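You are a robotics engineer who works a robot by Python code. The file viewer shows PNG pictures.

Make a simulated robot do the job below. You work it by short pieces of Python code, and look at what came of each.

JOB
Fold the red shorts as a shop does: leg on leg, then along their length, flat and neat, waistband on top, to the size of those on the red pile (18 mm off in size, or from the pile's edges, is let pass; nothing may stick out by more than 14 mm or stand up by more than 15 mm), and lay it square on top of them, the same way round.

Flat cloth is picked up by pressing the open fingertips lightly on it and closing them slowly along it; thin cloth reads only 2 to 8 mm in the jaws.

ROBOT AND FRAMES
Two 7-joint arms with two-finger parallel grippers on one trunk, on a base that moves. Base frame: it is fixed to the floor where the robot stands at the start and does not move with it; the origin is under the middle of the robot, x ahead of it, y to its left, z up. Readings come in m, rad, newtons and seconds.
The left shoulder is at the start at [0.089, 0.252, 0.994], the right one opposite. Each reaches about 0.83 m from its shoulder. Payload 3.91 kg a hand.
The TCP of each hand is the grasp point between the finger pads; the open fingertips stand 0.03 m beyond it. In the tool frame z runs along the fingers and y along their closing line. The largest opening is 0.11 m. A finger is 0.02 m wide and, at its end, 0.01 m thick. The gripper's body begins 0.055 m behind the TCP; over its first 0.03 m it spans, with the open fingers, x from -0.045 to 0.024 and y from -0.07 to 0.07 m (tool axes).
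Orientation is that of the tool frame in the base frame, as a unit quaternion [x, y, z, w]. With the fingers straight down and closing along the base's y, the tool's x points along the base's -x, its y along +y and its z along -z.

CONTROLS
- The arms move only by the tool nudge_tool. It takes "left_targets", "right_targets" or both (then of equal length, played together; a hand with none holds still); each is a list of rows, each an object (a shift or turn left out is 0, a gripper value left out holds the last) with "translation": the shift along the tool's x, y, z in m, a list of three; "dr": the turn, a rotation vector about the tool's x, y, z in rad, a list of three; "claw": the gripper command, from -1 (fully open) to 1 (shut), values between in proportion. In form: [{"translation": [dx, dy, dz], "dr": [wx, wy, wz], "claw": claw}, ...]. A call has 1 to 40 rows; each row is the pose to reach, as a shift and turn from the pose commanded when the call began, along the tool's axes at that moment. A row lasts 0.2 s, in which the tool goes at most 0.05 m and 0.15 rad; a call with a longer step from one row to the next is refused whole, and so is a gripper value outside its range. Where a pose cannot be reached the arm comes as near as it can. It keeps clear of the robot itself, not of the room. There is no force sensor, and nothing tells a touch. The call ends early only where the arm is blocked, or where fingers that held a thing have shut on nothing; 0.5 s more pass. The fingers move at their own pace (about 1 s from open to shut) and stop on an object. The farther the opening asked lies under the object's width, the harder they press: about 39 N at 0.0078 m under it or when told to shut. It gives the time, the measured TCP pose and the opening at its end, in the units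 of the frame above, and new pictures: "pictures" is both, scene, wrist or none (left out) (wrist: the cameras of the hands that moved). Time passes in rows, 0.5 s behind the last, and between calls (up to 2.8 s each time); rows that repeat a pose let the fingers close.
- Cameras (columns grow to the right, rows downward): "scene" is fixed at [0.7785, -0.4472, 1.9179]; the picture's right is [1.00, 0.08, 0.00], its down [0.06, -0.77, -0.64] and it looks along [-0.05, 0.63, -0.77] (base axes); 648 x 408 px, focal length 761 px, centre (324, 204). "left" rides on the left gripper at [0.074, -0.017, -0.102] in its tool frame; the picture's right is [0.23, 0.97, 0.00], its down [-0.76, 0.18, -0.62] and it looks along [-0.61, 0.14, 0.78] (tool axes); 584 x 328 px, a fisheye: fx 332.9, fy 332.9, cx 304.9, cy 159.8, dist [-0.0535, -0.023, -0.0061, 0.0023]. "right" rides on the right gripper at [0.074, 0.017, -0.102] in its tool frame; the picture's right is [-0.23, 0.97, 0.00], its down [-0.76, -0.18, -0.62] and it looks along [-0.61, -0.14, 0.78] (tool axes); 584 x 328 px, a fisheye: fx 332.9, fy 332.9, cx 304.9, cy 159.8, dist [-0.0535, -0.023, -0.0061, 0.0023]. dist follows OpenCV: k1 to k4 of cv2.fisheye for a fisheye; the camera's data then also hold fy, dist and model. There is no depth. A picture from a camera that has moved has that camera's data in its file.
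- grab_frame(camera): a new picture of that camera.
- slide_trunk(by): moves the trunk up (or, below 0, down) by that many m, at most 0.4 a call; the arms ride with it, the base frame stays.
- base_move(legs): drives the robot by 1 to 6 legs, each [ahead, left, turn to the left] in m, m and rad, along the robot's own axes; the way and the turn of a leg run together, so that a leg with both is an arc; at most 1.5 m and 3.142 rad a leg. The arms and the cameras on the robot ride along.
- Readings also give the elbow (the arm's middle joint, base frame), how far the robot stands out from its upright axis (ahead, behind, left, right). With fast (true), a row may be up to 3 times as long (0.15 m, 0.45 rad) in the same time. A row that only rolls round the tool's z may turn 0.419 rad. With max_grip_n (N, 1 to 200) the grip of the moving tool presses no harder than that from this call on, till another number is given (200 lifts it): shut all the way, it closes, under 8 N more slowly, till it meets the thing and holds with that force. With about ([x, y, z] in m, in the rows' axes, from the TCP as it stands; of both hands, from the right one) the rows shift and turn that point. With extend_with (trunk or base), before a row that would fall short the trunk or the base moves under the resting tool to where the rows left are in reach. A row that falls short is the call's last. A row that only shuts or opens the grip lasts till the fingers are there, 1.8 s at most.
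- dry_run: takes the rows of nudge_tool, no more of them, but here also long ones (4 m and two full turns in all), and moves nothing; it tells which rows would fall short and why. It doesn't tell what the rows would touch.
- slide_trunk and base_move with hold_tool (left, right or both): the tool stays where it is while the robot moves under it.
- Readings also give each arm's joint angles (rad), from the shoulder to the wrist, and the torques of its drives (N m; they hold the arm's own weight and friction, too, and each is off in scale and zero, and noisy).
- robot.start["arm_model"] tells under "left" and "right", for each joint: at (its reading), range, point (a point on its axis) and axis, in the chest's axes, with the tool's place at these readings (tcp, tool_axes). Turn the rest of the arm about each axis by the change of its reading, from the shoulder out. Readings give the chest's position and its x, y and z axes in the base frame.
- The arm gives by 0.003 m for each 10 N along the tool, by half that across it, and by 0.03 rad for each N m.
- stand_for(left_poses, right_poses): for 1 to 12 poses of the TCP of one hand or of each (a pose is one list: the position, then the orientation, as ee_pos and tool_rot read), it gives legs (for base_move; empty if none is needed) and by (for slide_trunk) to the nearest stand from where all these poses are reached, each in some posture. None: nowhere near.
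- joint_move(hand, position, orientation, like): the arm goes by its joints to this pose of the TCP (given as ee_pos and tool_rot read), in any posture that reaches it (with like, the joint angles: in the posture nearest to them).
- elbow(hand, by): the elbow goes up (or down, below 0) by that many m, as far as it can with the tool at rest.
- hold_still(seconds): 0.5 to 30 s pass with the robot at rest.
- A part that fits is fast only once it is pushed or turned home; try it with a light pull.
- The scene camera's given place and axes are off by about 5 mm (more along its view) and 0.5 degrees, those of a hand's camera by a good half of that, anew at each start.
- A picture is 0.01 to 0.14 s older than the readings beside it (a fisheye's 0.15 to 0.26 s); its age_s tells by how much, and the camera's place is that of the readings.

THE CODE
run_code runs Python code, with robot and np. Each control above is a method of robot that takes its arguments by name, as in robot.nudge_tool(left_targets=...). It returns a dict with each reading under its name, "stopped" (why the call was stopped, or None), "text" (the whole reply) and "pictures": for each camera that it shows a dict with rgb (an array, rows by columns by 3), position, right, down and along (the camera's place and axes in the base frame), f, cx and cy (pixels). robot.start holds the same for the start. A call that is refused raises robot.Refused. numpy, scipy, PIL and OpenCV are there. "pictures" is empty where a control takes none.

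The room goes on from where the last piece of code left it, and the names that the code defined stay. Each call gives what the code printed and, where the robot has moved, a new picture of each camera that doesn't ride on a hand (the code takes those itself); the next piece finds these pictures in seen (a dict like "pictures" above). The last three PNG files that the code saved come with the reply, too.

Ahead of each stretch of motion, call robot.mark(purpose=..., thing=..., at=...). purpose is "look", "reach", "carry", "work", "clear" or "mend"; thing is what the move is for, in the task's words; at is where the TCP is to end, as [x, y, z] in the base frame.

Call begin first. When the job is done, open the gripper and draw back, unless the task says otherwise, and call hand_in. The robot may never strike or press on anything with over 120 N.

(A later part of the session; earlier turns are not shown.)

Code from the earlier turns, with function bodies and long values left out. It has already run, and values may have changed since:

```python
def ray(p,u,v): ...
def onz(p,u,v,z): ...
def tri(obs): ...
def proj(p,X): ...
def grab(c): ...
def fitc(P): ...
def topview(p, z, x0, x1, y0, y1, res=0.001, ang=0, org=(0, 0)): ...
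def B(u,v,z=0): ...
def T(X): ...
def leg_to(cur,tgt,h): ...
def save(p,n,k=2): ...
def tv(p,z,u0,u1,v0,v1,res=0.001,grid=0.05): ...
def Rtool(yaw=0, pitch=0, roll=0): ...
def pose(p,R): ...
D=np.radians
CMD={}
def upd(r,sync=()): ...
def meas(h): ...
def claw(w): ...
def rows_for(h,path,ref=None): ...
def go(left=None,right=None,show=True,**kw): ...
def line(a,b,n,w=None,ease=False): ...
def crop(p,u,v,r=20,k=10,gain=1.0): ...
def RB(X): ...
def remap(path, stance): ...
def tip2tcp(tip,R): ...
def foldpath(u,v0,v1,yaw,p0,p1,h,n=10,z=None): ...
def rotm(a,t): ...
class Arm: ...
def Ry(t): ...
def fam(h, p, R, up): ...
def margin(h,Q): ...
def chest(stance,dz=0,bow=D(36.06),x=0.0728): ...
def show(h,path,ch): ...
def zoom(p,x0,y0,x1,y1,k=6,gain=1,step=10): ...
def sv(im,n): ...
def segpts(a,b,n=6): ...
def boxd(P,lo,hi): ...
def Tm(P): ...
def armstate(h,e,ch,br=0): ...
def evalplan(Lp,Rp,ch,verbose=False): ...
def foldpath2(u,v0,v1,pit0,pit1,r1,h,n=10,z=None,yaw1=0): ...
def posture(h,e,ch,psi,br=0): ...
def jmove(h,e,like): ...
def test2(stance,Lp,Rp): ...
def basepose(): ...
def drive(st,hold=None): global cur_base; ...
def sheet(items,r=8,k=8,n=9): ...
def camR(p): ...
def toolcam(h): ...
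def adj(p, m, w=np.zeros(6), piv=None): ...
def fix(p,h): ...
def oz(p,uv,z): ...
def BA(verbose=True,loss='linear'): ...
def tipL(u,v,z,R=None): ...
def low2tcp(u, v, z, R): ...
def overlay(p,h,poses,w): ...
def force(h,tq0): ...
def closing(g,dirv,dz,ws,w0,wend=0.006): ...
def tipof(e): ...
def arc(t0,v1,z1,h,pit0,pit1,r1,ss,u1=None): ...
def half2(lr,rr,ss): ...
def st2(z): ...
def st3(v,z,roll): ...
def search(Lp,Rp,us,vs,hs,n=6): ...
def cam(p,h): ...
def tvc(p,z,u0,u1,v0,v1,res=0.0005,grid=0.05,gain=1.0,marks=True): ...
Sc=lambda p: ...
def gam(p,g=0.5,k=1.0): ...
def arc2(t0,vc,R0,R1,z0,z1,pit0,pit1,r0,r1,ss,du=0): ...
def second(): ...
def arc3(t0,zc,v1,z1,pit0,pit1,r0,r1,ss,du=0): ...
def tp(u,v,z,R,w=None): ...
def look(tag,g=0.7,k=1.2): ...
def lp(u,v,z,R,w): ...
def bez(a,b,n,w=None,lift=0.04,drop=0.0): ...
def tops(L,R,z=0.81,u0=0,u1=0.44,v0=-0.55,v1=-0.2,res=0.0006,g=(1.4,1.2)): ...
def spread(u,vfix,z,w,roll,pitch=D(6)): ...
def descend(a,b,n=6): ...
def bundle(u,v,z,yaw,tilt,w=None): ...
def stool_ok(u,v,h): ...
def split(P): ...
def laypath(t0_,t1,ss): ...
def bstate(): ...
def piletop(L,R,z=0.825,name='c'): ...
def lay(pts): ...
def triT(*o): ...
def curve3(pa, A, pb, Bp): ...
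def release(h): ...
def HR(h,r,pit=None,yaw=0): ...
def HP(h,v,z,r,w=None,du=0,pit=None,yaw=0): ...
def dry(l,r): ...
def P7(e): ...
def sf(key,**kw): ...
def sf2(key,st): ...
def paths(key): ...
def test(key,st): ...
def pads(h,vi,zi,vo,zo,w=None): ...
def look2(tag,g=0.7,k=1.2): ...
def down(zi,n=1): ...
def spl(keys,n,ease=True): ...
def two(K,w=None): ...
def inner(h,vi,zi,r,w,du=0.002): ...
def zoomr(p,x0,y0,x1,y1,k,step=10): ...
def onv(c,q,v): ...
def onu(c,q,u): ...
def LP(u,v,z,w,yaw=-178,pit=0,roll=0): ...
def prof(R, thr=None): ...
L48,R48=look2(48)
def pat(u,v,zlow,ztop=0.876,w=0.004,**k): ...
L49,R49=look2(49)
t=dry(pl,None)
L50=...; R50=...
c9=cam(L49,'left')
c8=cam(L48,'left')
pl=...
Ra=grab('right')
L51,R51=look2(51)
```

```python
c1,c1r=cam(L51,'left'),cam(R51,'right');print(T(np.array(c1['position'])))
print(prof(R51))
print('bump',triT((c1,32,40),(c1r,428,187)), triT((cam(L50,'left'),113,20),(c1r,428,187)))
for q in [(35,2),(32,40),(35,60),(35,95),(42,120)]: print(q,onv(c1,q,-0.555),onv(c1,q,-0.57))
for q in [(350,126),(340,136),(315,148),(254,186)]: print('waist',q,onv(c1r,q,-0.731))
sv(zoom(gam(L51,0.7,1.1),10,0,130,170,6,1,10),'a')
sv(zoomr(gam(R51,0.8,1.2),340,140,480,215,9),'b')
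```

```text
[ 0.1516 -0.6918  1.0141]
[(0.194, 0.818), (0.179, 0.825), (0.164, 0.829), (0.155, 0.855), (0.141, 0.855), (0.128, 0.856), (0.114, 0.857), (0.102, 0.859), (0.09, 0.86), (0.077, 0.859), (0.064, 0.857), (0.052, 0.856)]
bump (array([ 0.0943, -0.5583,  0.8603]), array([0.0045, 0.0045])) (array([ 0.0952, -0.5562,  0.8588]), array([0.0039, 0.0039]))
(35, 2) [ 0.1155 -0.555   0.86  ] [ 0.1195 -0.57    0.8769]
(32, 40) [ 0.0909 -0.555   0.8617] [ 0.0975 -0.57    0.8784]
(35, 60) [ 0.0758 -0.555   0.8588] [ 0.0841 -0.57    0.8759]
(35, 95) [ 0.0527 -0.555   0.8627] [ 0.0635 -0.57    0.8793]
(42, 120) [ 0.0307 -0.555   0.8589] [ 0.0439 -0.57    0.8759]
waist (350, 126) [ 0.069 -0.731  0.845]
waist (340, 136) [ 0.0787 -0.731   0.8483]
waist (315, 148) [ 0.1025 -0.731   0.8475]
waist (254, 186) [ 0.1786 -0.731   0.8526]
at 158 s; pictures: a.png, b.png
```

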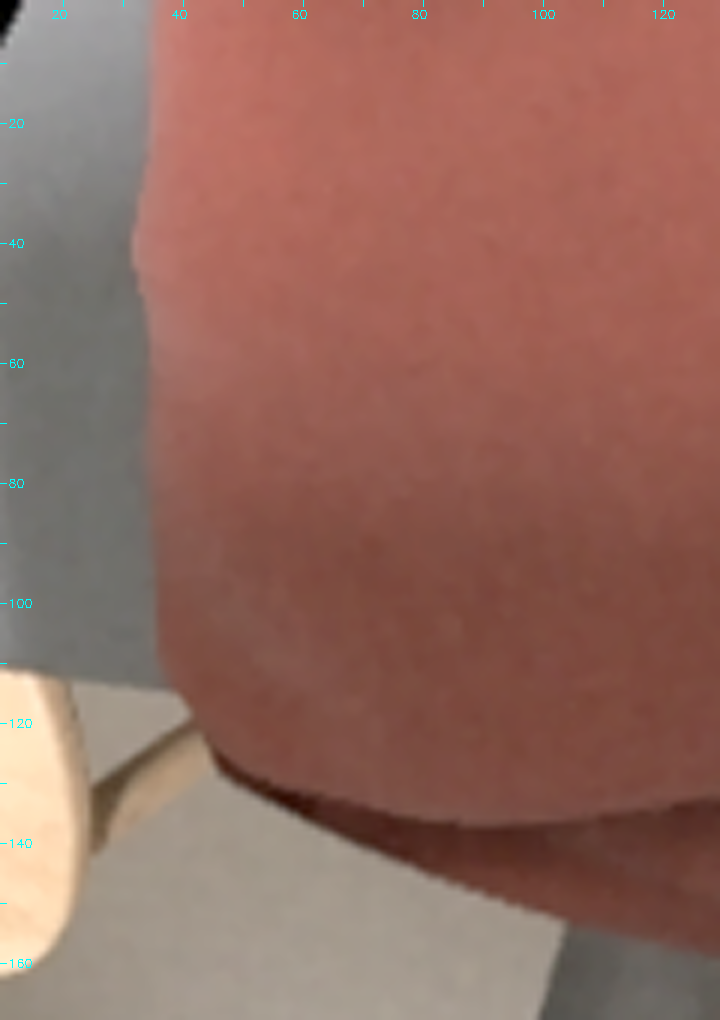

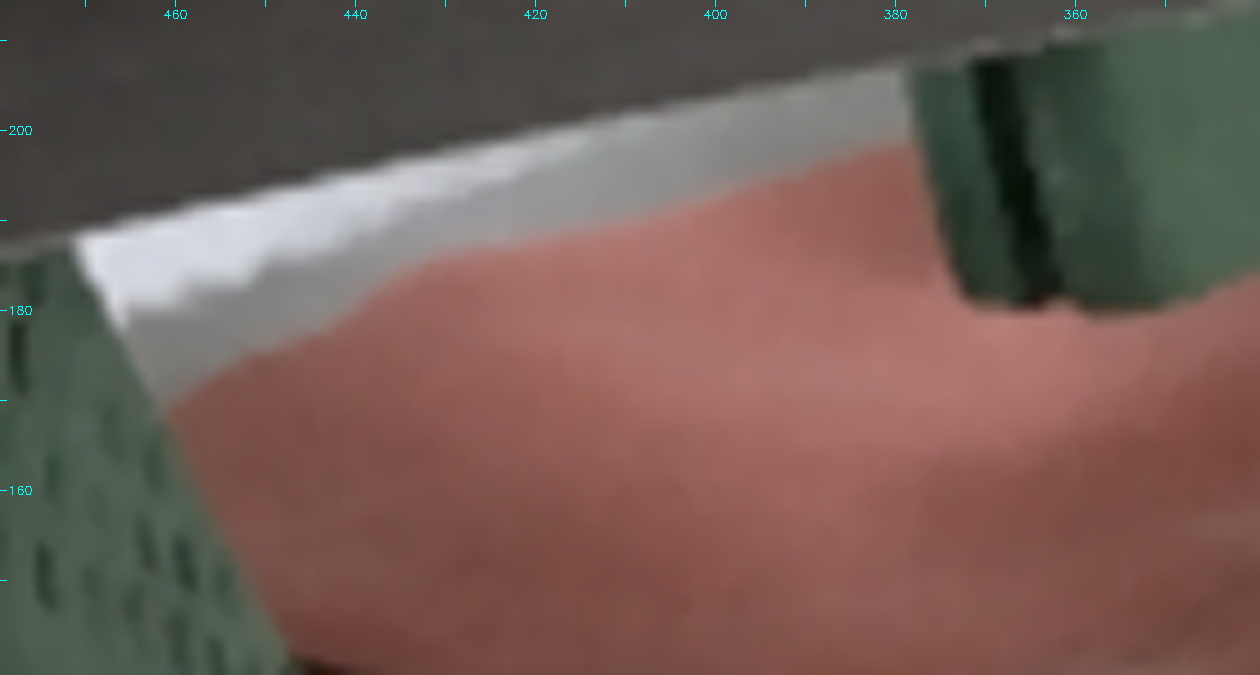

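```python
a=LP(0.093,-0.553,0.876,0.004)
pl=bez(CMD['left'],a,6,0.004,lift=0.02,drop=0.025)+[LP(0.093,-0.553,z,0.004) for z in (0.858,0.845,0.839,0.8375,0.8375,0.845,0.862,0.882)]
gl=tp(0.19,-0.605,0.985,Rtool(D(-175),0,D(6)),0.11)
pl2=bez(pl[-1],gl,7,0.11,lift=0.06)
t=dry(pl+pl2,None);print(t)
if t.startswith('every'):
    robot.mark(purpose='work',thing='red shorts: press the fold flat',at=[float(x) for x in pl[10][0]])
    r=go(pl,None)
    robot.mark(purpose='clear',thing='red shorts: draw the left hand back',at=[float(x) for x in gl[0]])
    r=go(pl2,None)
    L52,R52=look2(52)
    sv(zoomr(gam(R52,0.55,1.1),220,60,490,225,5),'b')
    for R in (R50,R52): print(prof(R))
    piletop(L52,R52,0.845,'c')
```

```text
every row is in reach
left cmd [ 0.094  -0.554   0.9093] err mm [-0.1 -0.7  0.8] rot err [ 0.001 -0.004  0.002] w 0.0038 tq [13.31, -1.92, 7.75, -2.77, -0.1, -0.02, 0.01]
left cmd [ 0.1897 -0.6019  1.0148] err mm [ 0.1 -0.9  0.9] rot err [ 0.003  0.001 -0.001] w 0.1099 tq [16.71, -1.46, 8.32, -2.95, -0.1, 0.04, -0.02]
[(0.199, 0.848), (0.185, 0.854), (0.17, 0.856), (0.155, 0.855), (0.141, 0.857), (0.128, 0.856), (0.115, 0.858), (0.102, 0.86), (0.09, 0.862), (0.077, 0.859), (0.064, 0.858), (0.052, 0.857)]
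[(0.199, 0.848), (0.184, 0.854), (0.17, 0.855), (0.155, 0.855), (0.141, 0.856), (0.127, 0.856), (0.114, 0.856), (0.101, 0.855), (0.089, 0.857), (0.076, 0.856), (0.064, 0.857), (0.052, 0.856)]
at 163 s; pictures: scene, a.png, b.png, c.png
```

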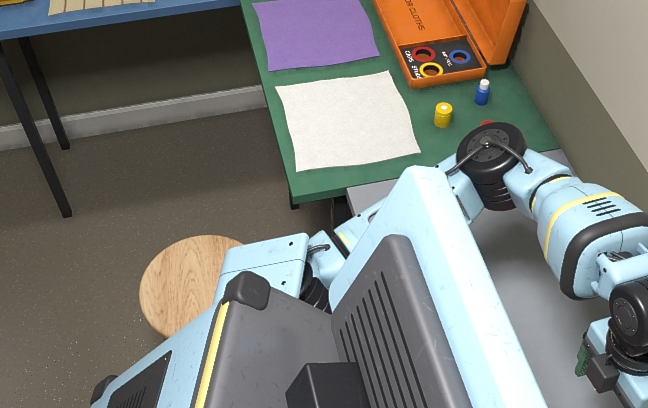

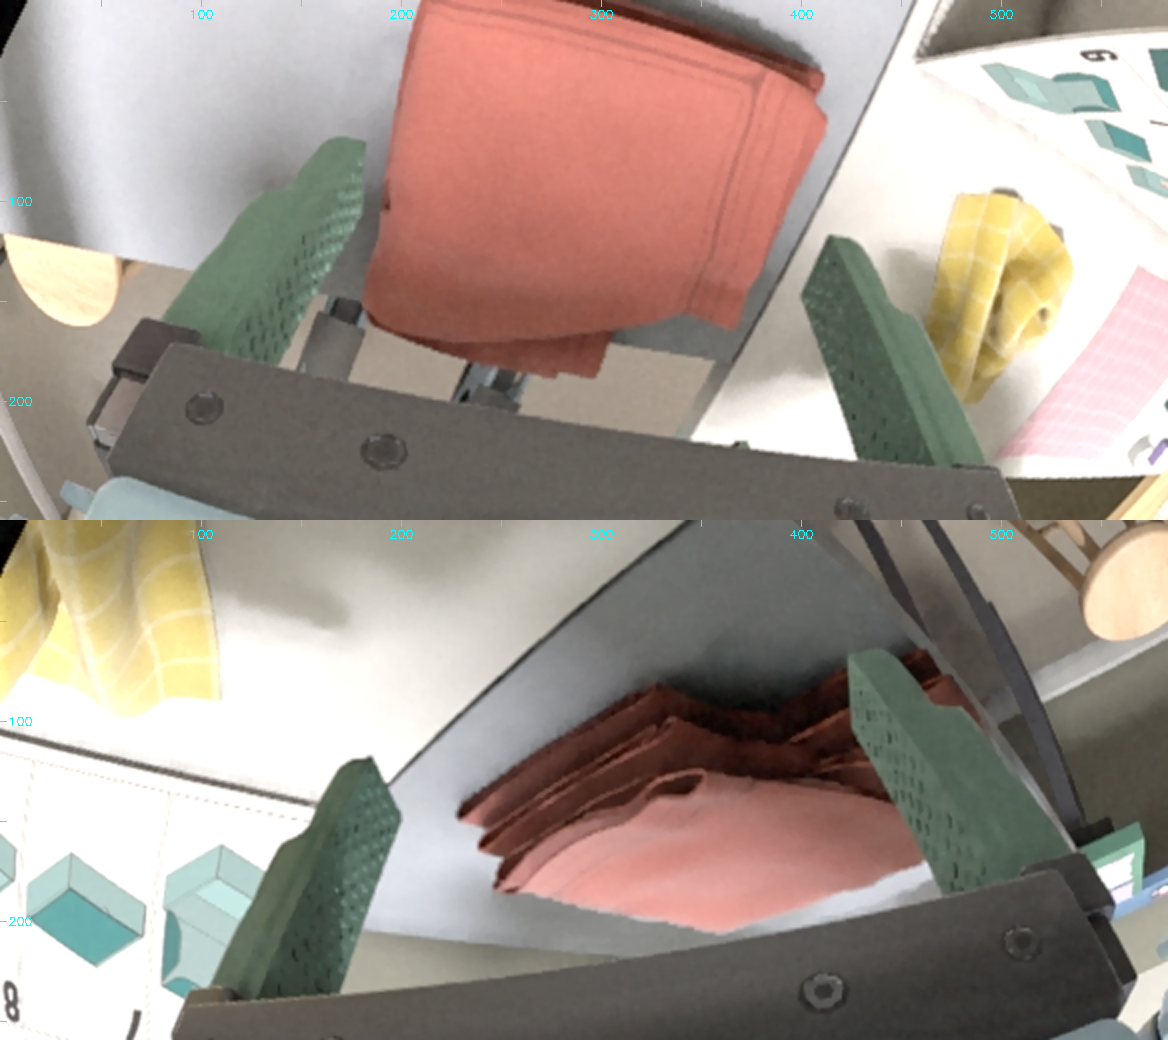

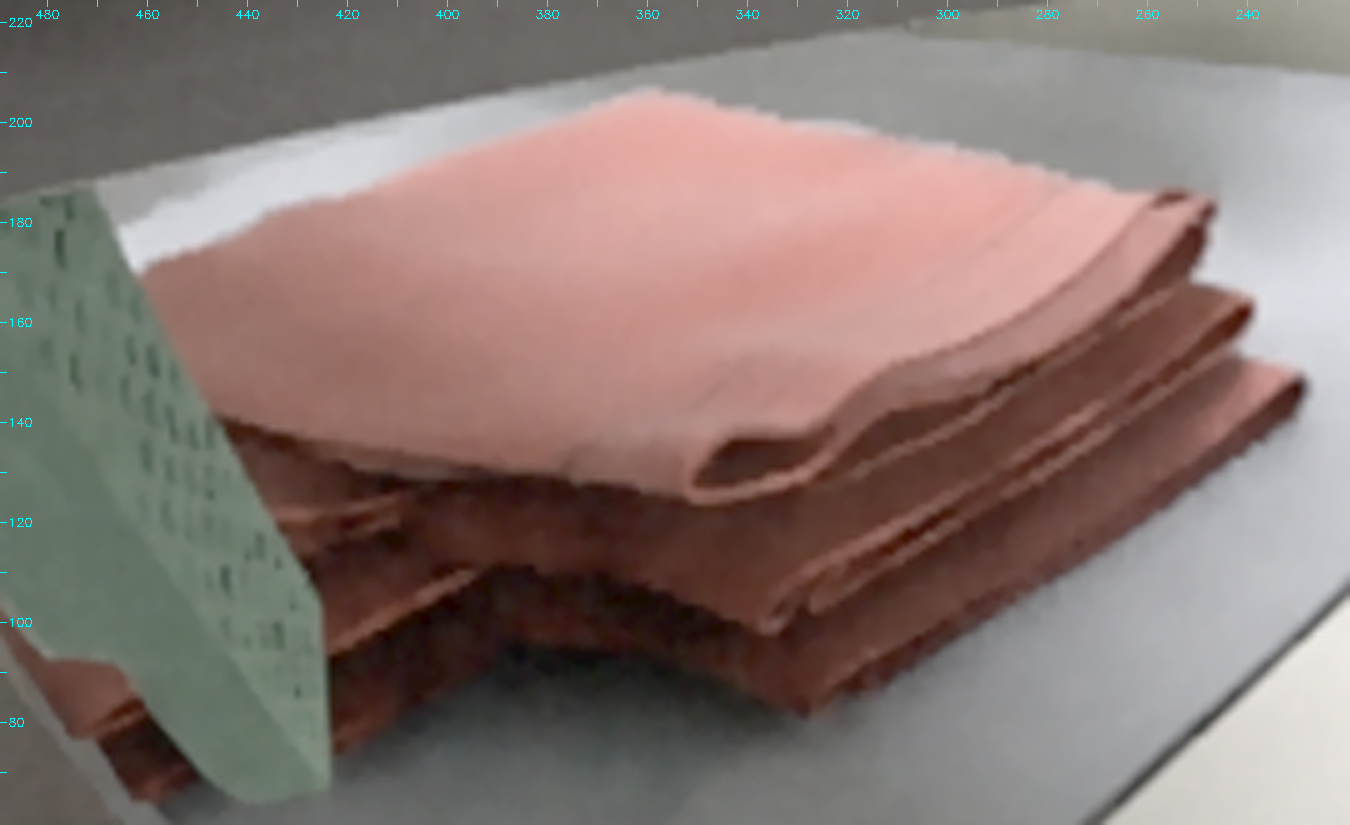

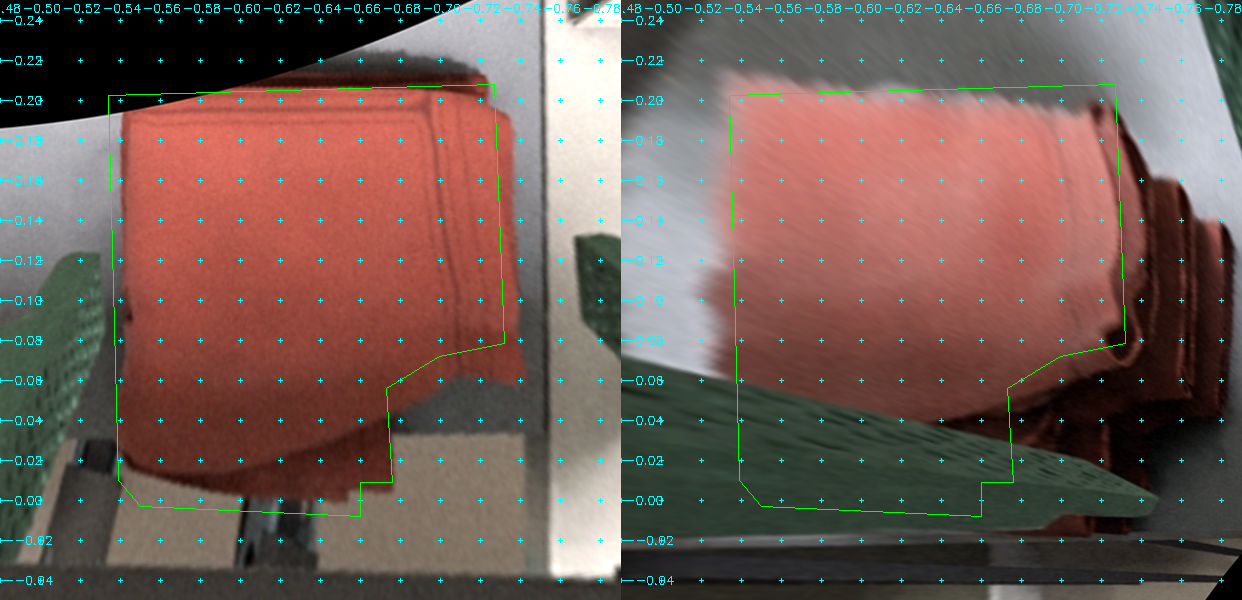

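```python
cl_,cr_=cam(L52,'left'),cam(R52,'right')
print('outer waist corner',triT((cl_,366,164),(cr_,351,126)))
print('inner far corner',triT((cl_,412,60),(cr_,247,184)))
print('pile upper outer corner',oz(cr_,(335,99),0.824),'lower leg corner',oz(cr_,(326,102),0.82))
print('fold',[oz(cl_,q,0.845)[:2].round(3).tolist() for q in [(212,3),(199,55),(194,95),(189,115),(181,148)]])
print('hems',oz(cl_,(276,188),0.833),oz(cl_,(297,188),0.838))
print('far edge',[oz(cl_,q,0.84)[:2].round(3).tolist() for q in [(300,12),(350,25),(385,35)]])
print('crest',[onv(cr_,q,-0.56)[[0,2]].round(3).tolist() for q in [(358,206),(390,195),(410,188),(432,183),(450,175),(460,171)]])
print('far sil',[onu(cr_,q,0.19)[[1,2]].round(3).tolist() for q in [(340,202),(315,198),(290,193),(262,186)]])
sv(zoom(gam(L52,0.8,1.05),170,0,430,200,5,1,10),'a')
sv(zoomr(gam(R52,0.5,1.2),235,90,395,200,8),'b')
```

```text
outer waist corner (array([ 0.0627, -0.7385,  0.8503]), array([0.0003, 0.0003]))
inner far corner (array([ 0.1905, -0.7309,  0.8476]), array([0.001, 0.001]))
pile upper outer corner [ 0.0728 -0.7367  0.824 ] lower leg corner [ 0.0831 -0.734   0.82  ]
fold [[0.191, -0.544], [0.142, -0.542], [0.1, -0.544], [0.077, -0.542], [0.034, -0.538]]
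hems [-0.011  -0.6553  0.833 ] [-0.0008 -0.6783  0.838 ]
far edge [[0.2, -0.618], [0.201, -0.664], [0.203, -0.699]]
crest [[0.196, 0.851], [0.148, 0.851], [0.12, 0.851], [0.091, 0.855], [0.068, 0.854], [0.055, 0.854]]
far sil [[-0.603, 0.851], [-0.644, 0.851], [-0.679, 0.849], [-0.713, 0.847]]
at 163 s; pictures: a.png, b.png
```

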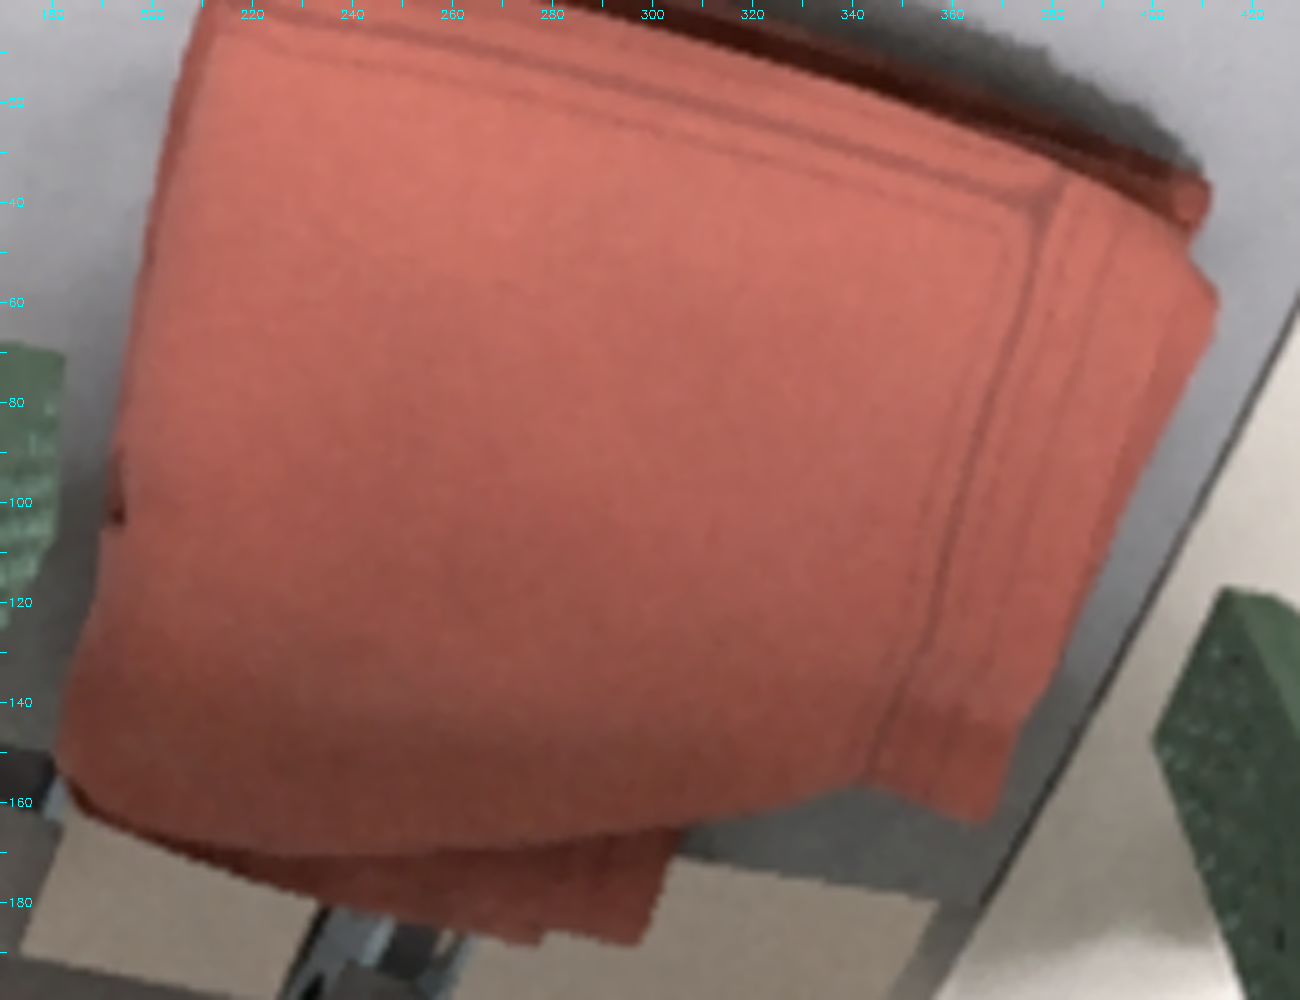

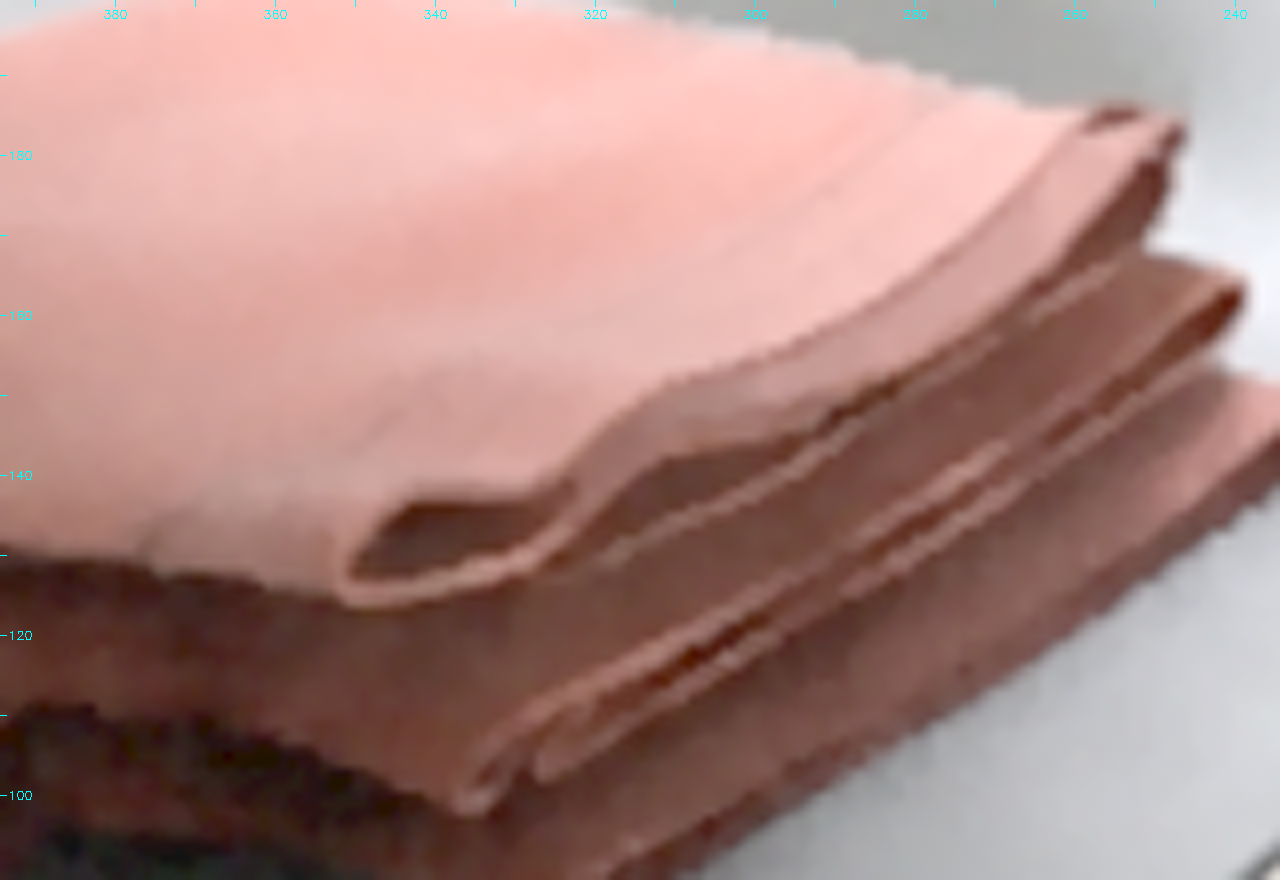

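```python
gl=tp(0.17,-0.50,1.02,Rtool(D(-175),0,D(14)),0.11)
gr=tp(0.0,-0.82,1.0,Rtool(D(52),D(8),0),0.11)
pl=line(CMD['left'],gl,7,0.11,ease=True); pr=line(CMD['right'],gr,7,0.11,ease=True)
t=dry(pl,pr);print(t)
if t.startswith('every'):
    robot.mark(purpose='clear',thing='red shorts: hands clear of the red pile',at=[float(x) for x in gr[0]])
    r=go(pl,pr)
    L53,R53=look2(53)
    sv(zoomr(gam(R53,0.6,1.1),200,0,520,200,4),'b')
    piletop(L53,R53,0.847,'c')
```

```text
every row is in reach
left cmd [ 0.1694 -0.4928  1.0491] err mm [-0.3 -0.8  0.6] rot err [ 0.001  0.001 -0.   ] w 0.1099 tq [13.02, -4.09, 7.49, -3.15, 0.01, 0.14, 0.07]
right cmd [-0.0026 -0.8233  1.0297] err mm [-0.8 -0.9 -0.1] rot err [ 0.001 -0.003 -0.002] w 0.1096 tq [12.47, 0.3, 5.46, -0.31, -0.08, 0.4, -0.17]
at 165 s; pictures: scene, a.png, b.png, c.png
```

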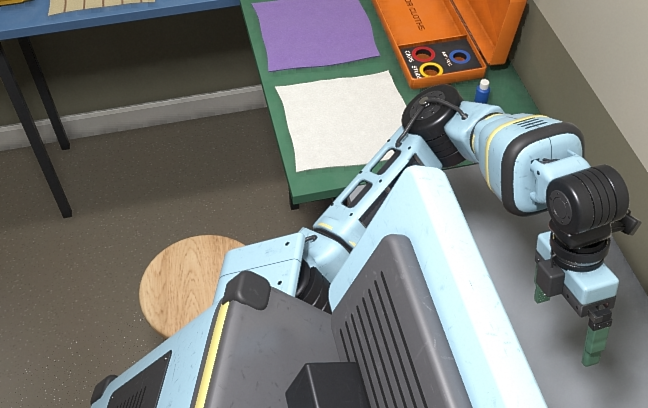

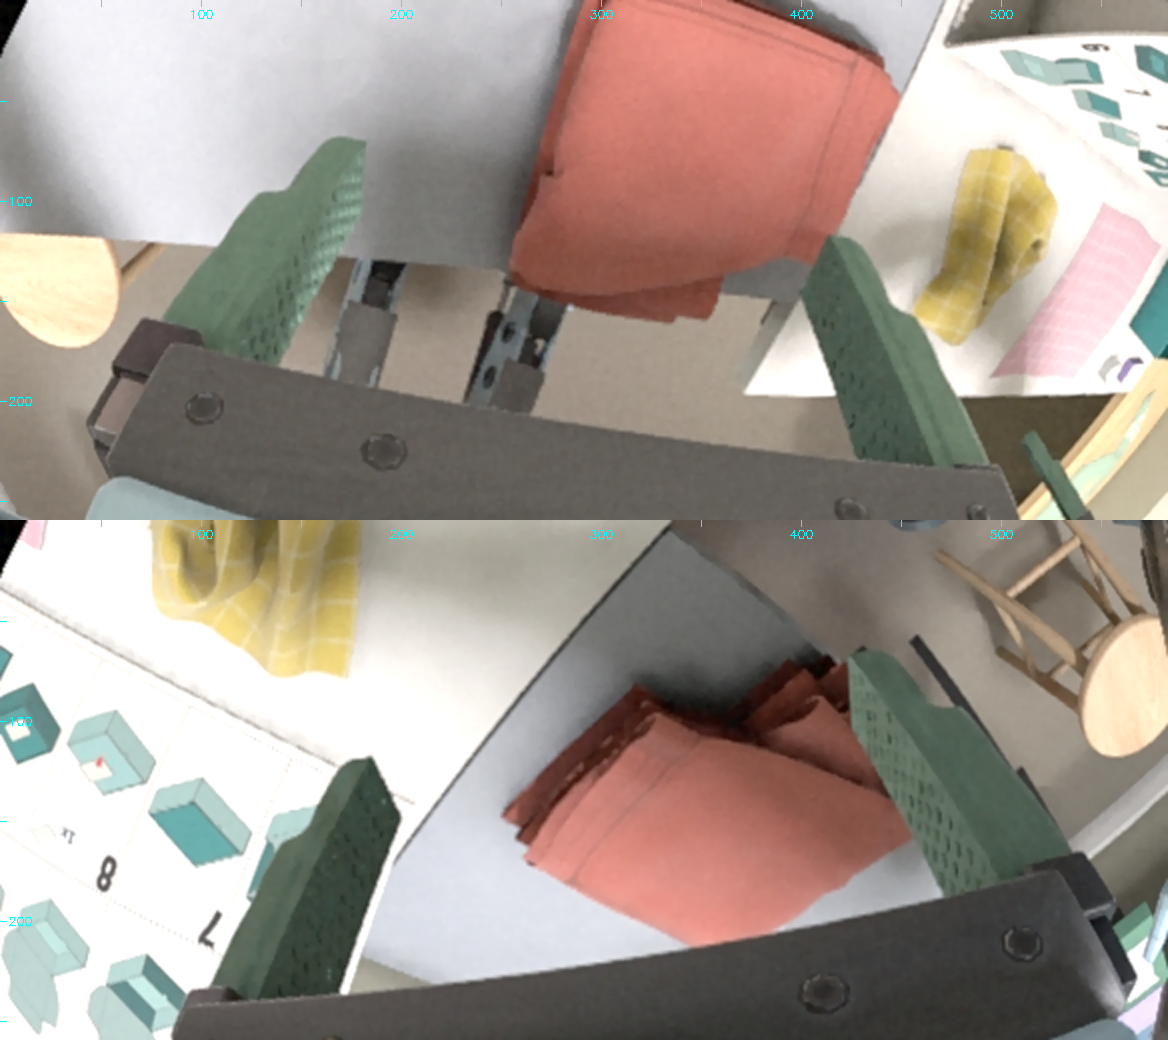

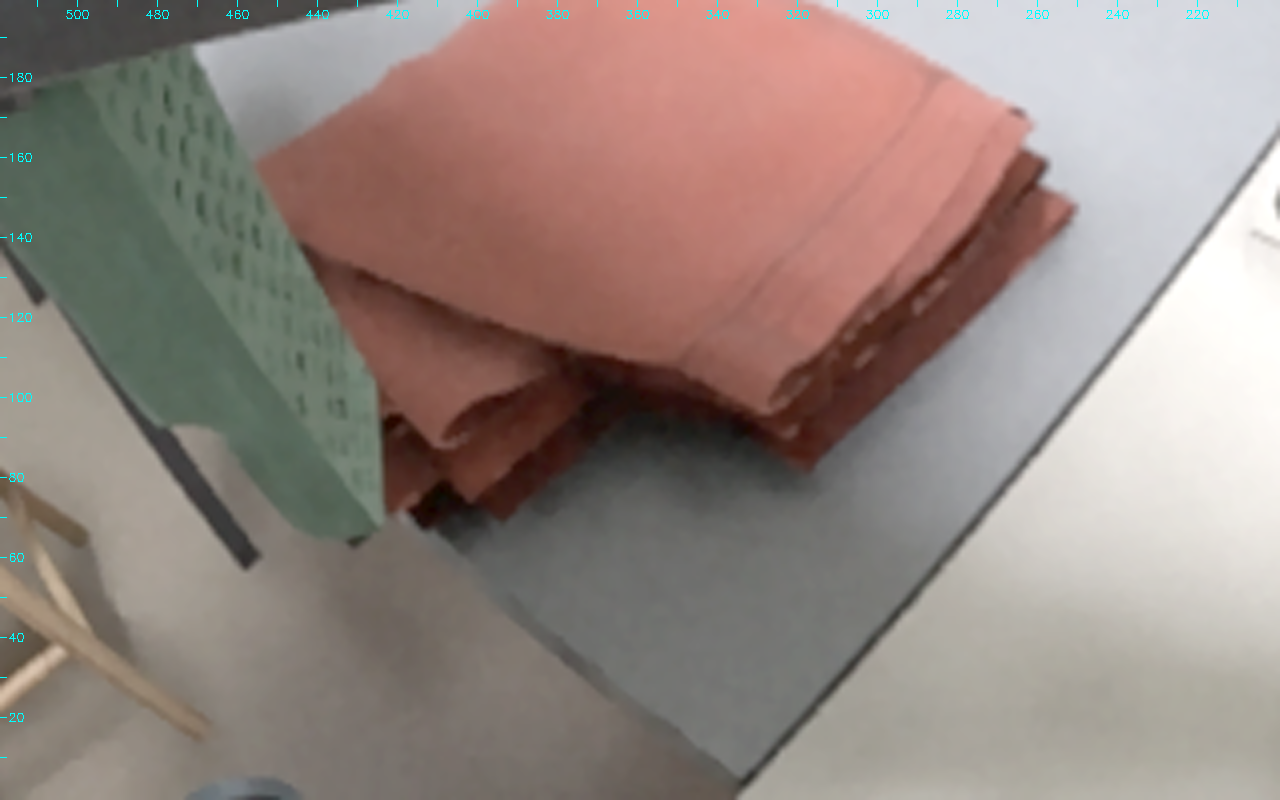

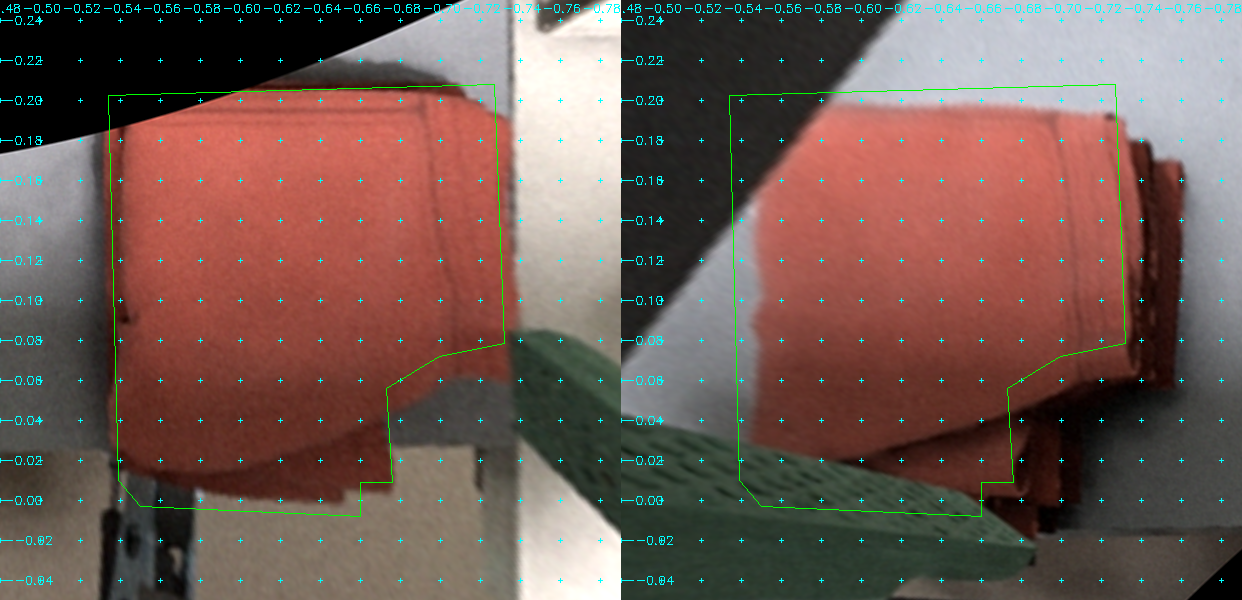

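Request:
hand_in()

```text
Handed in.
```

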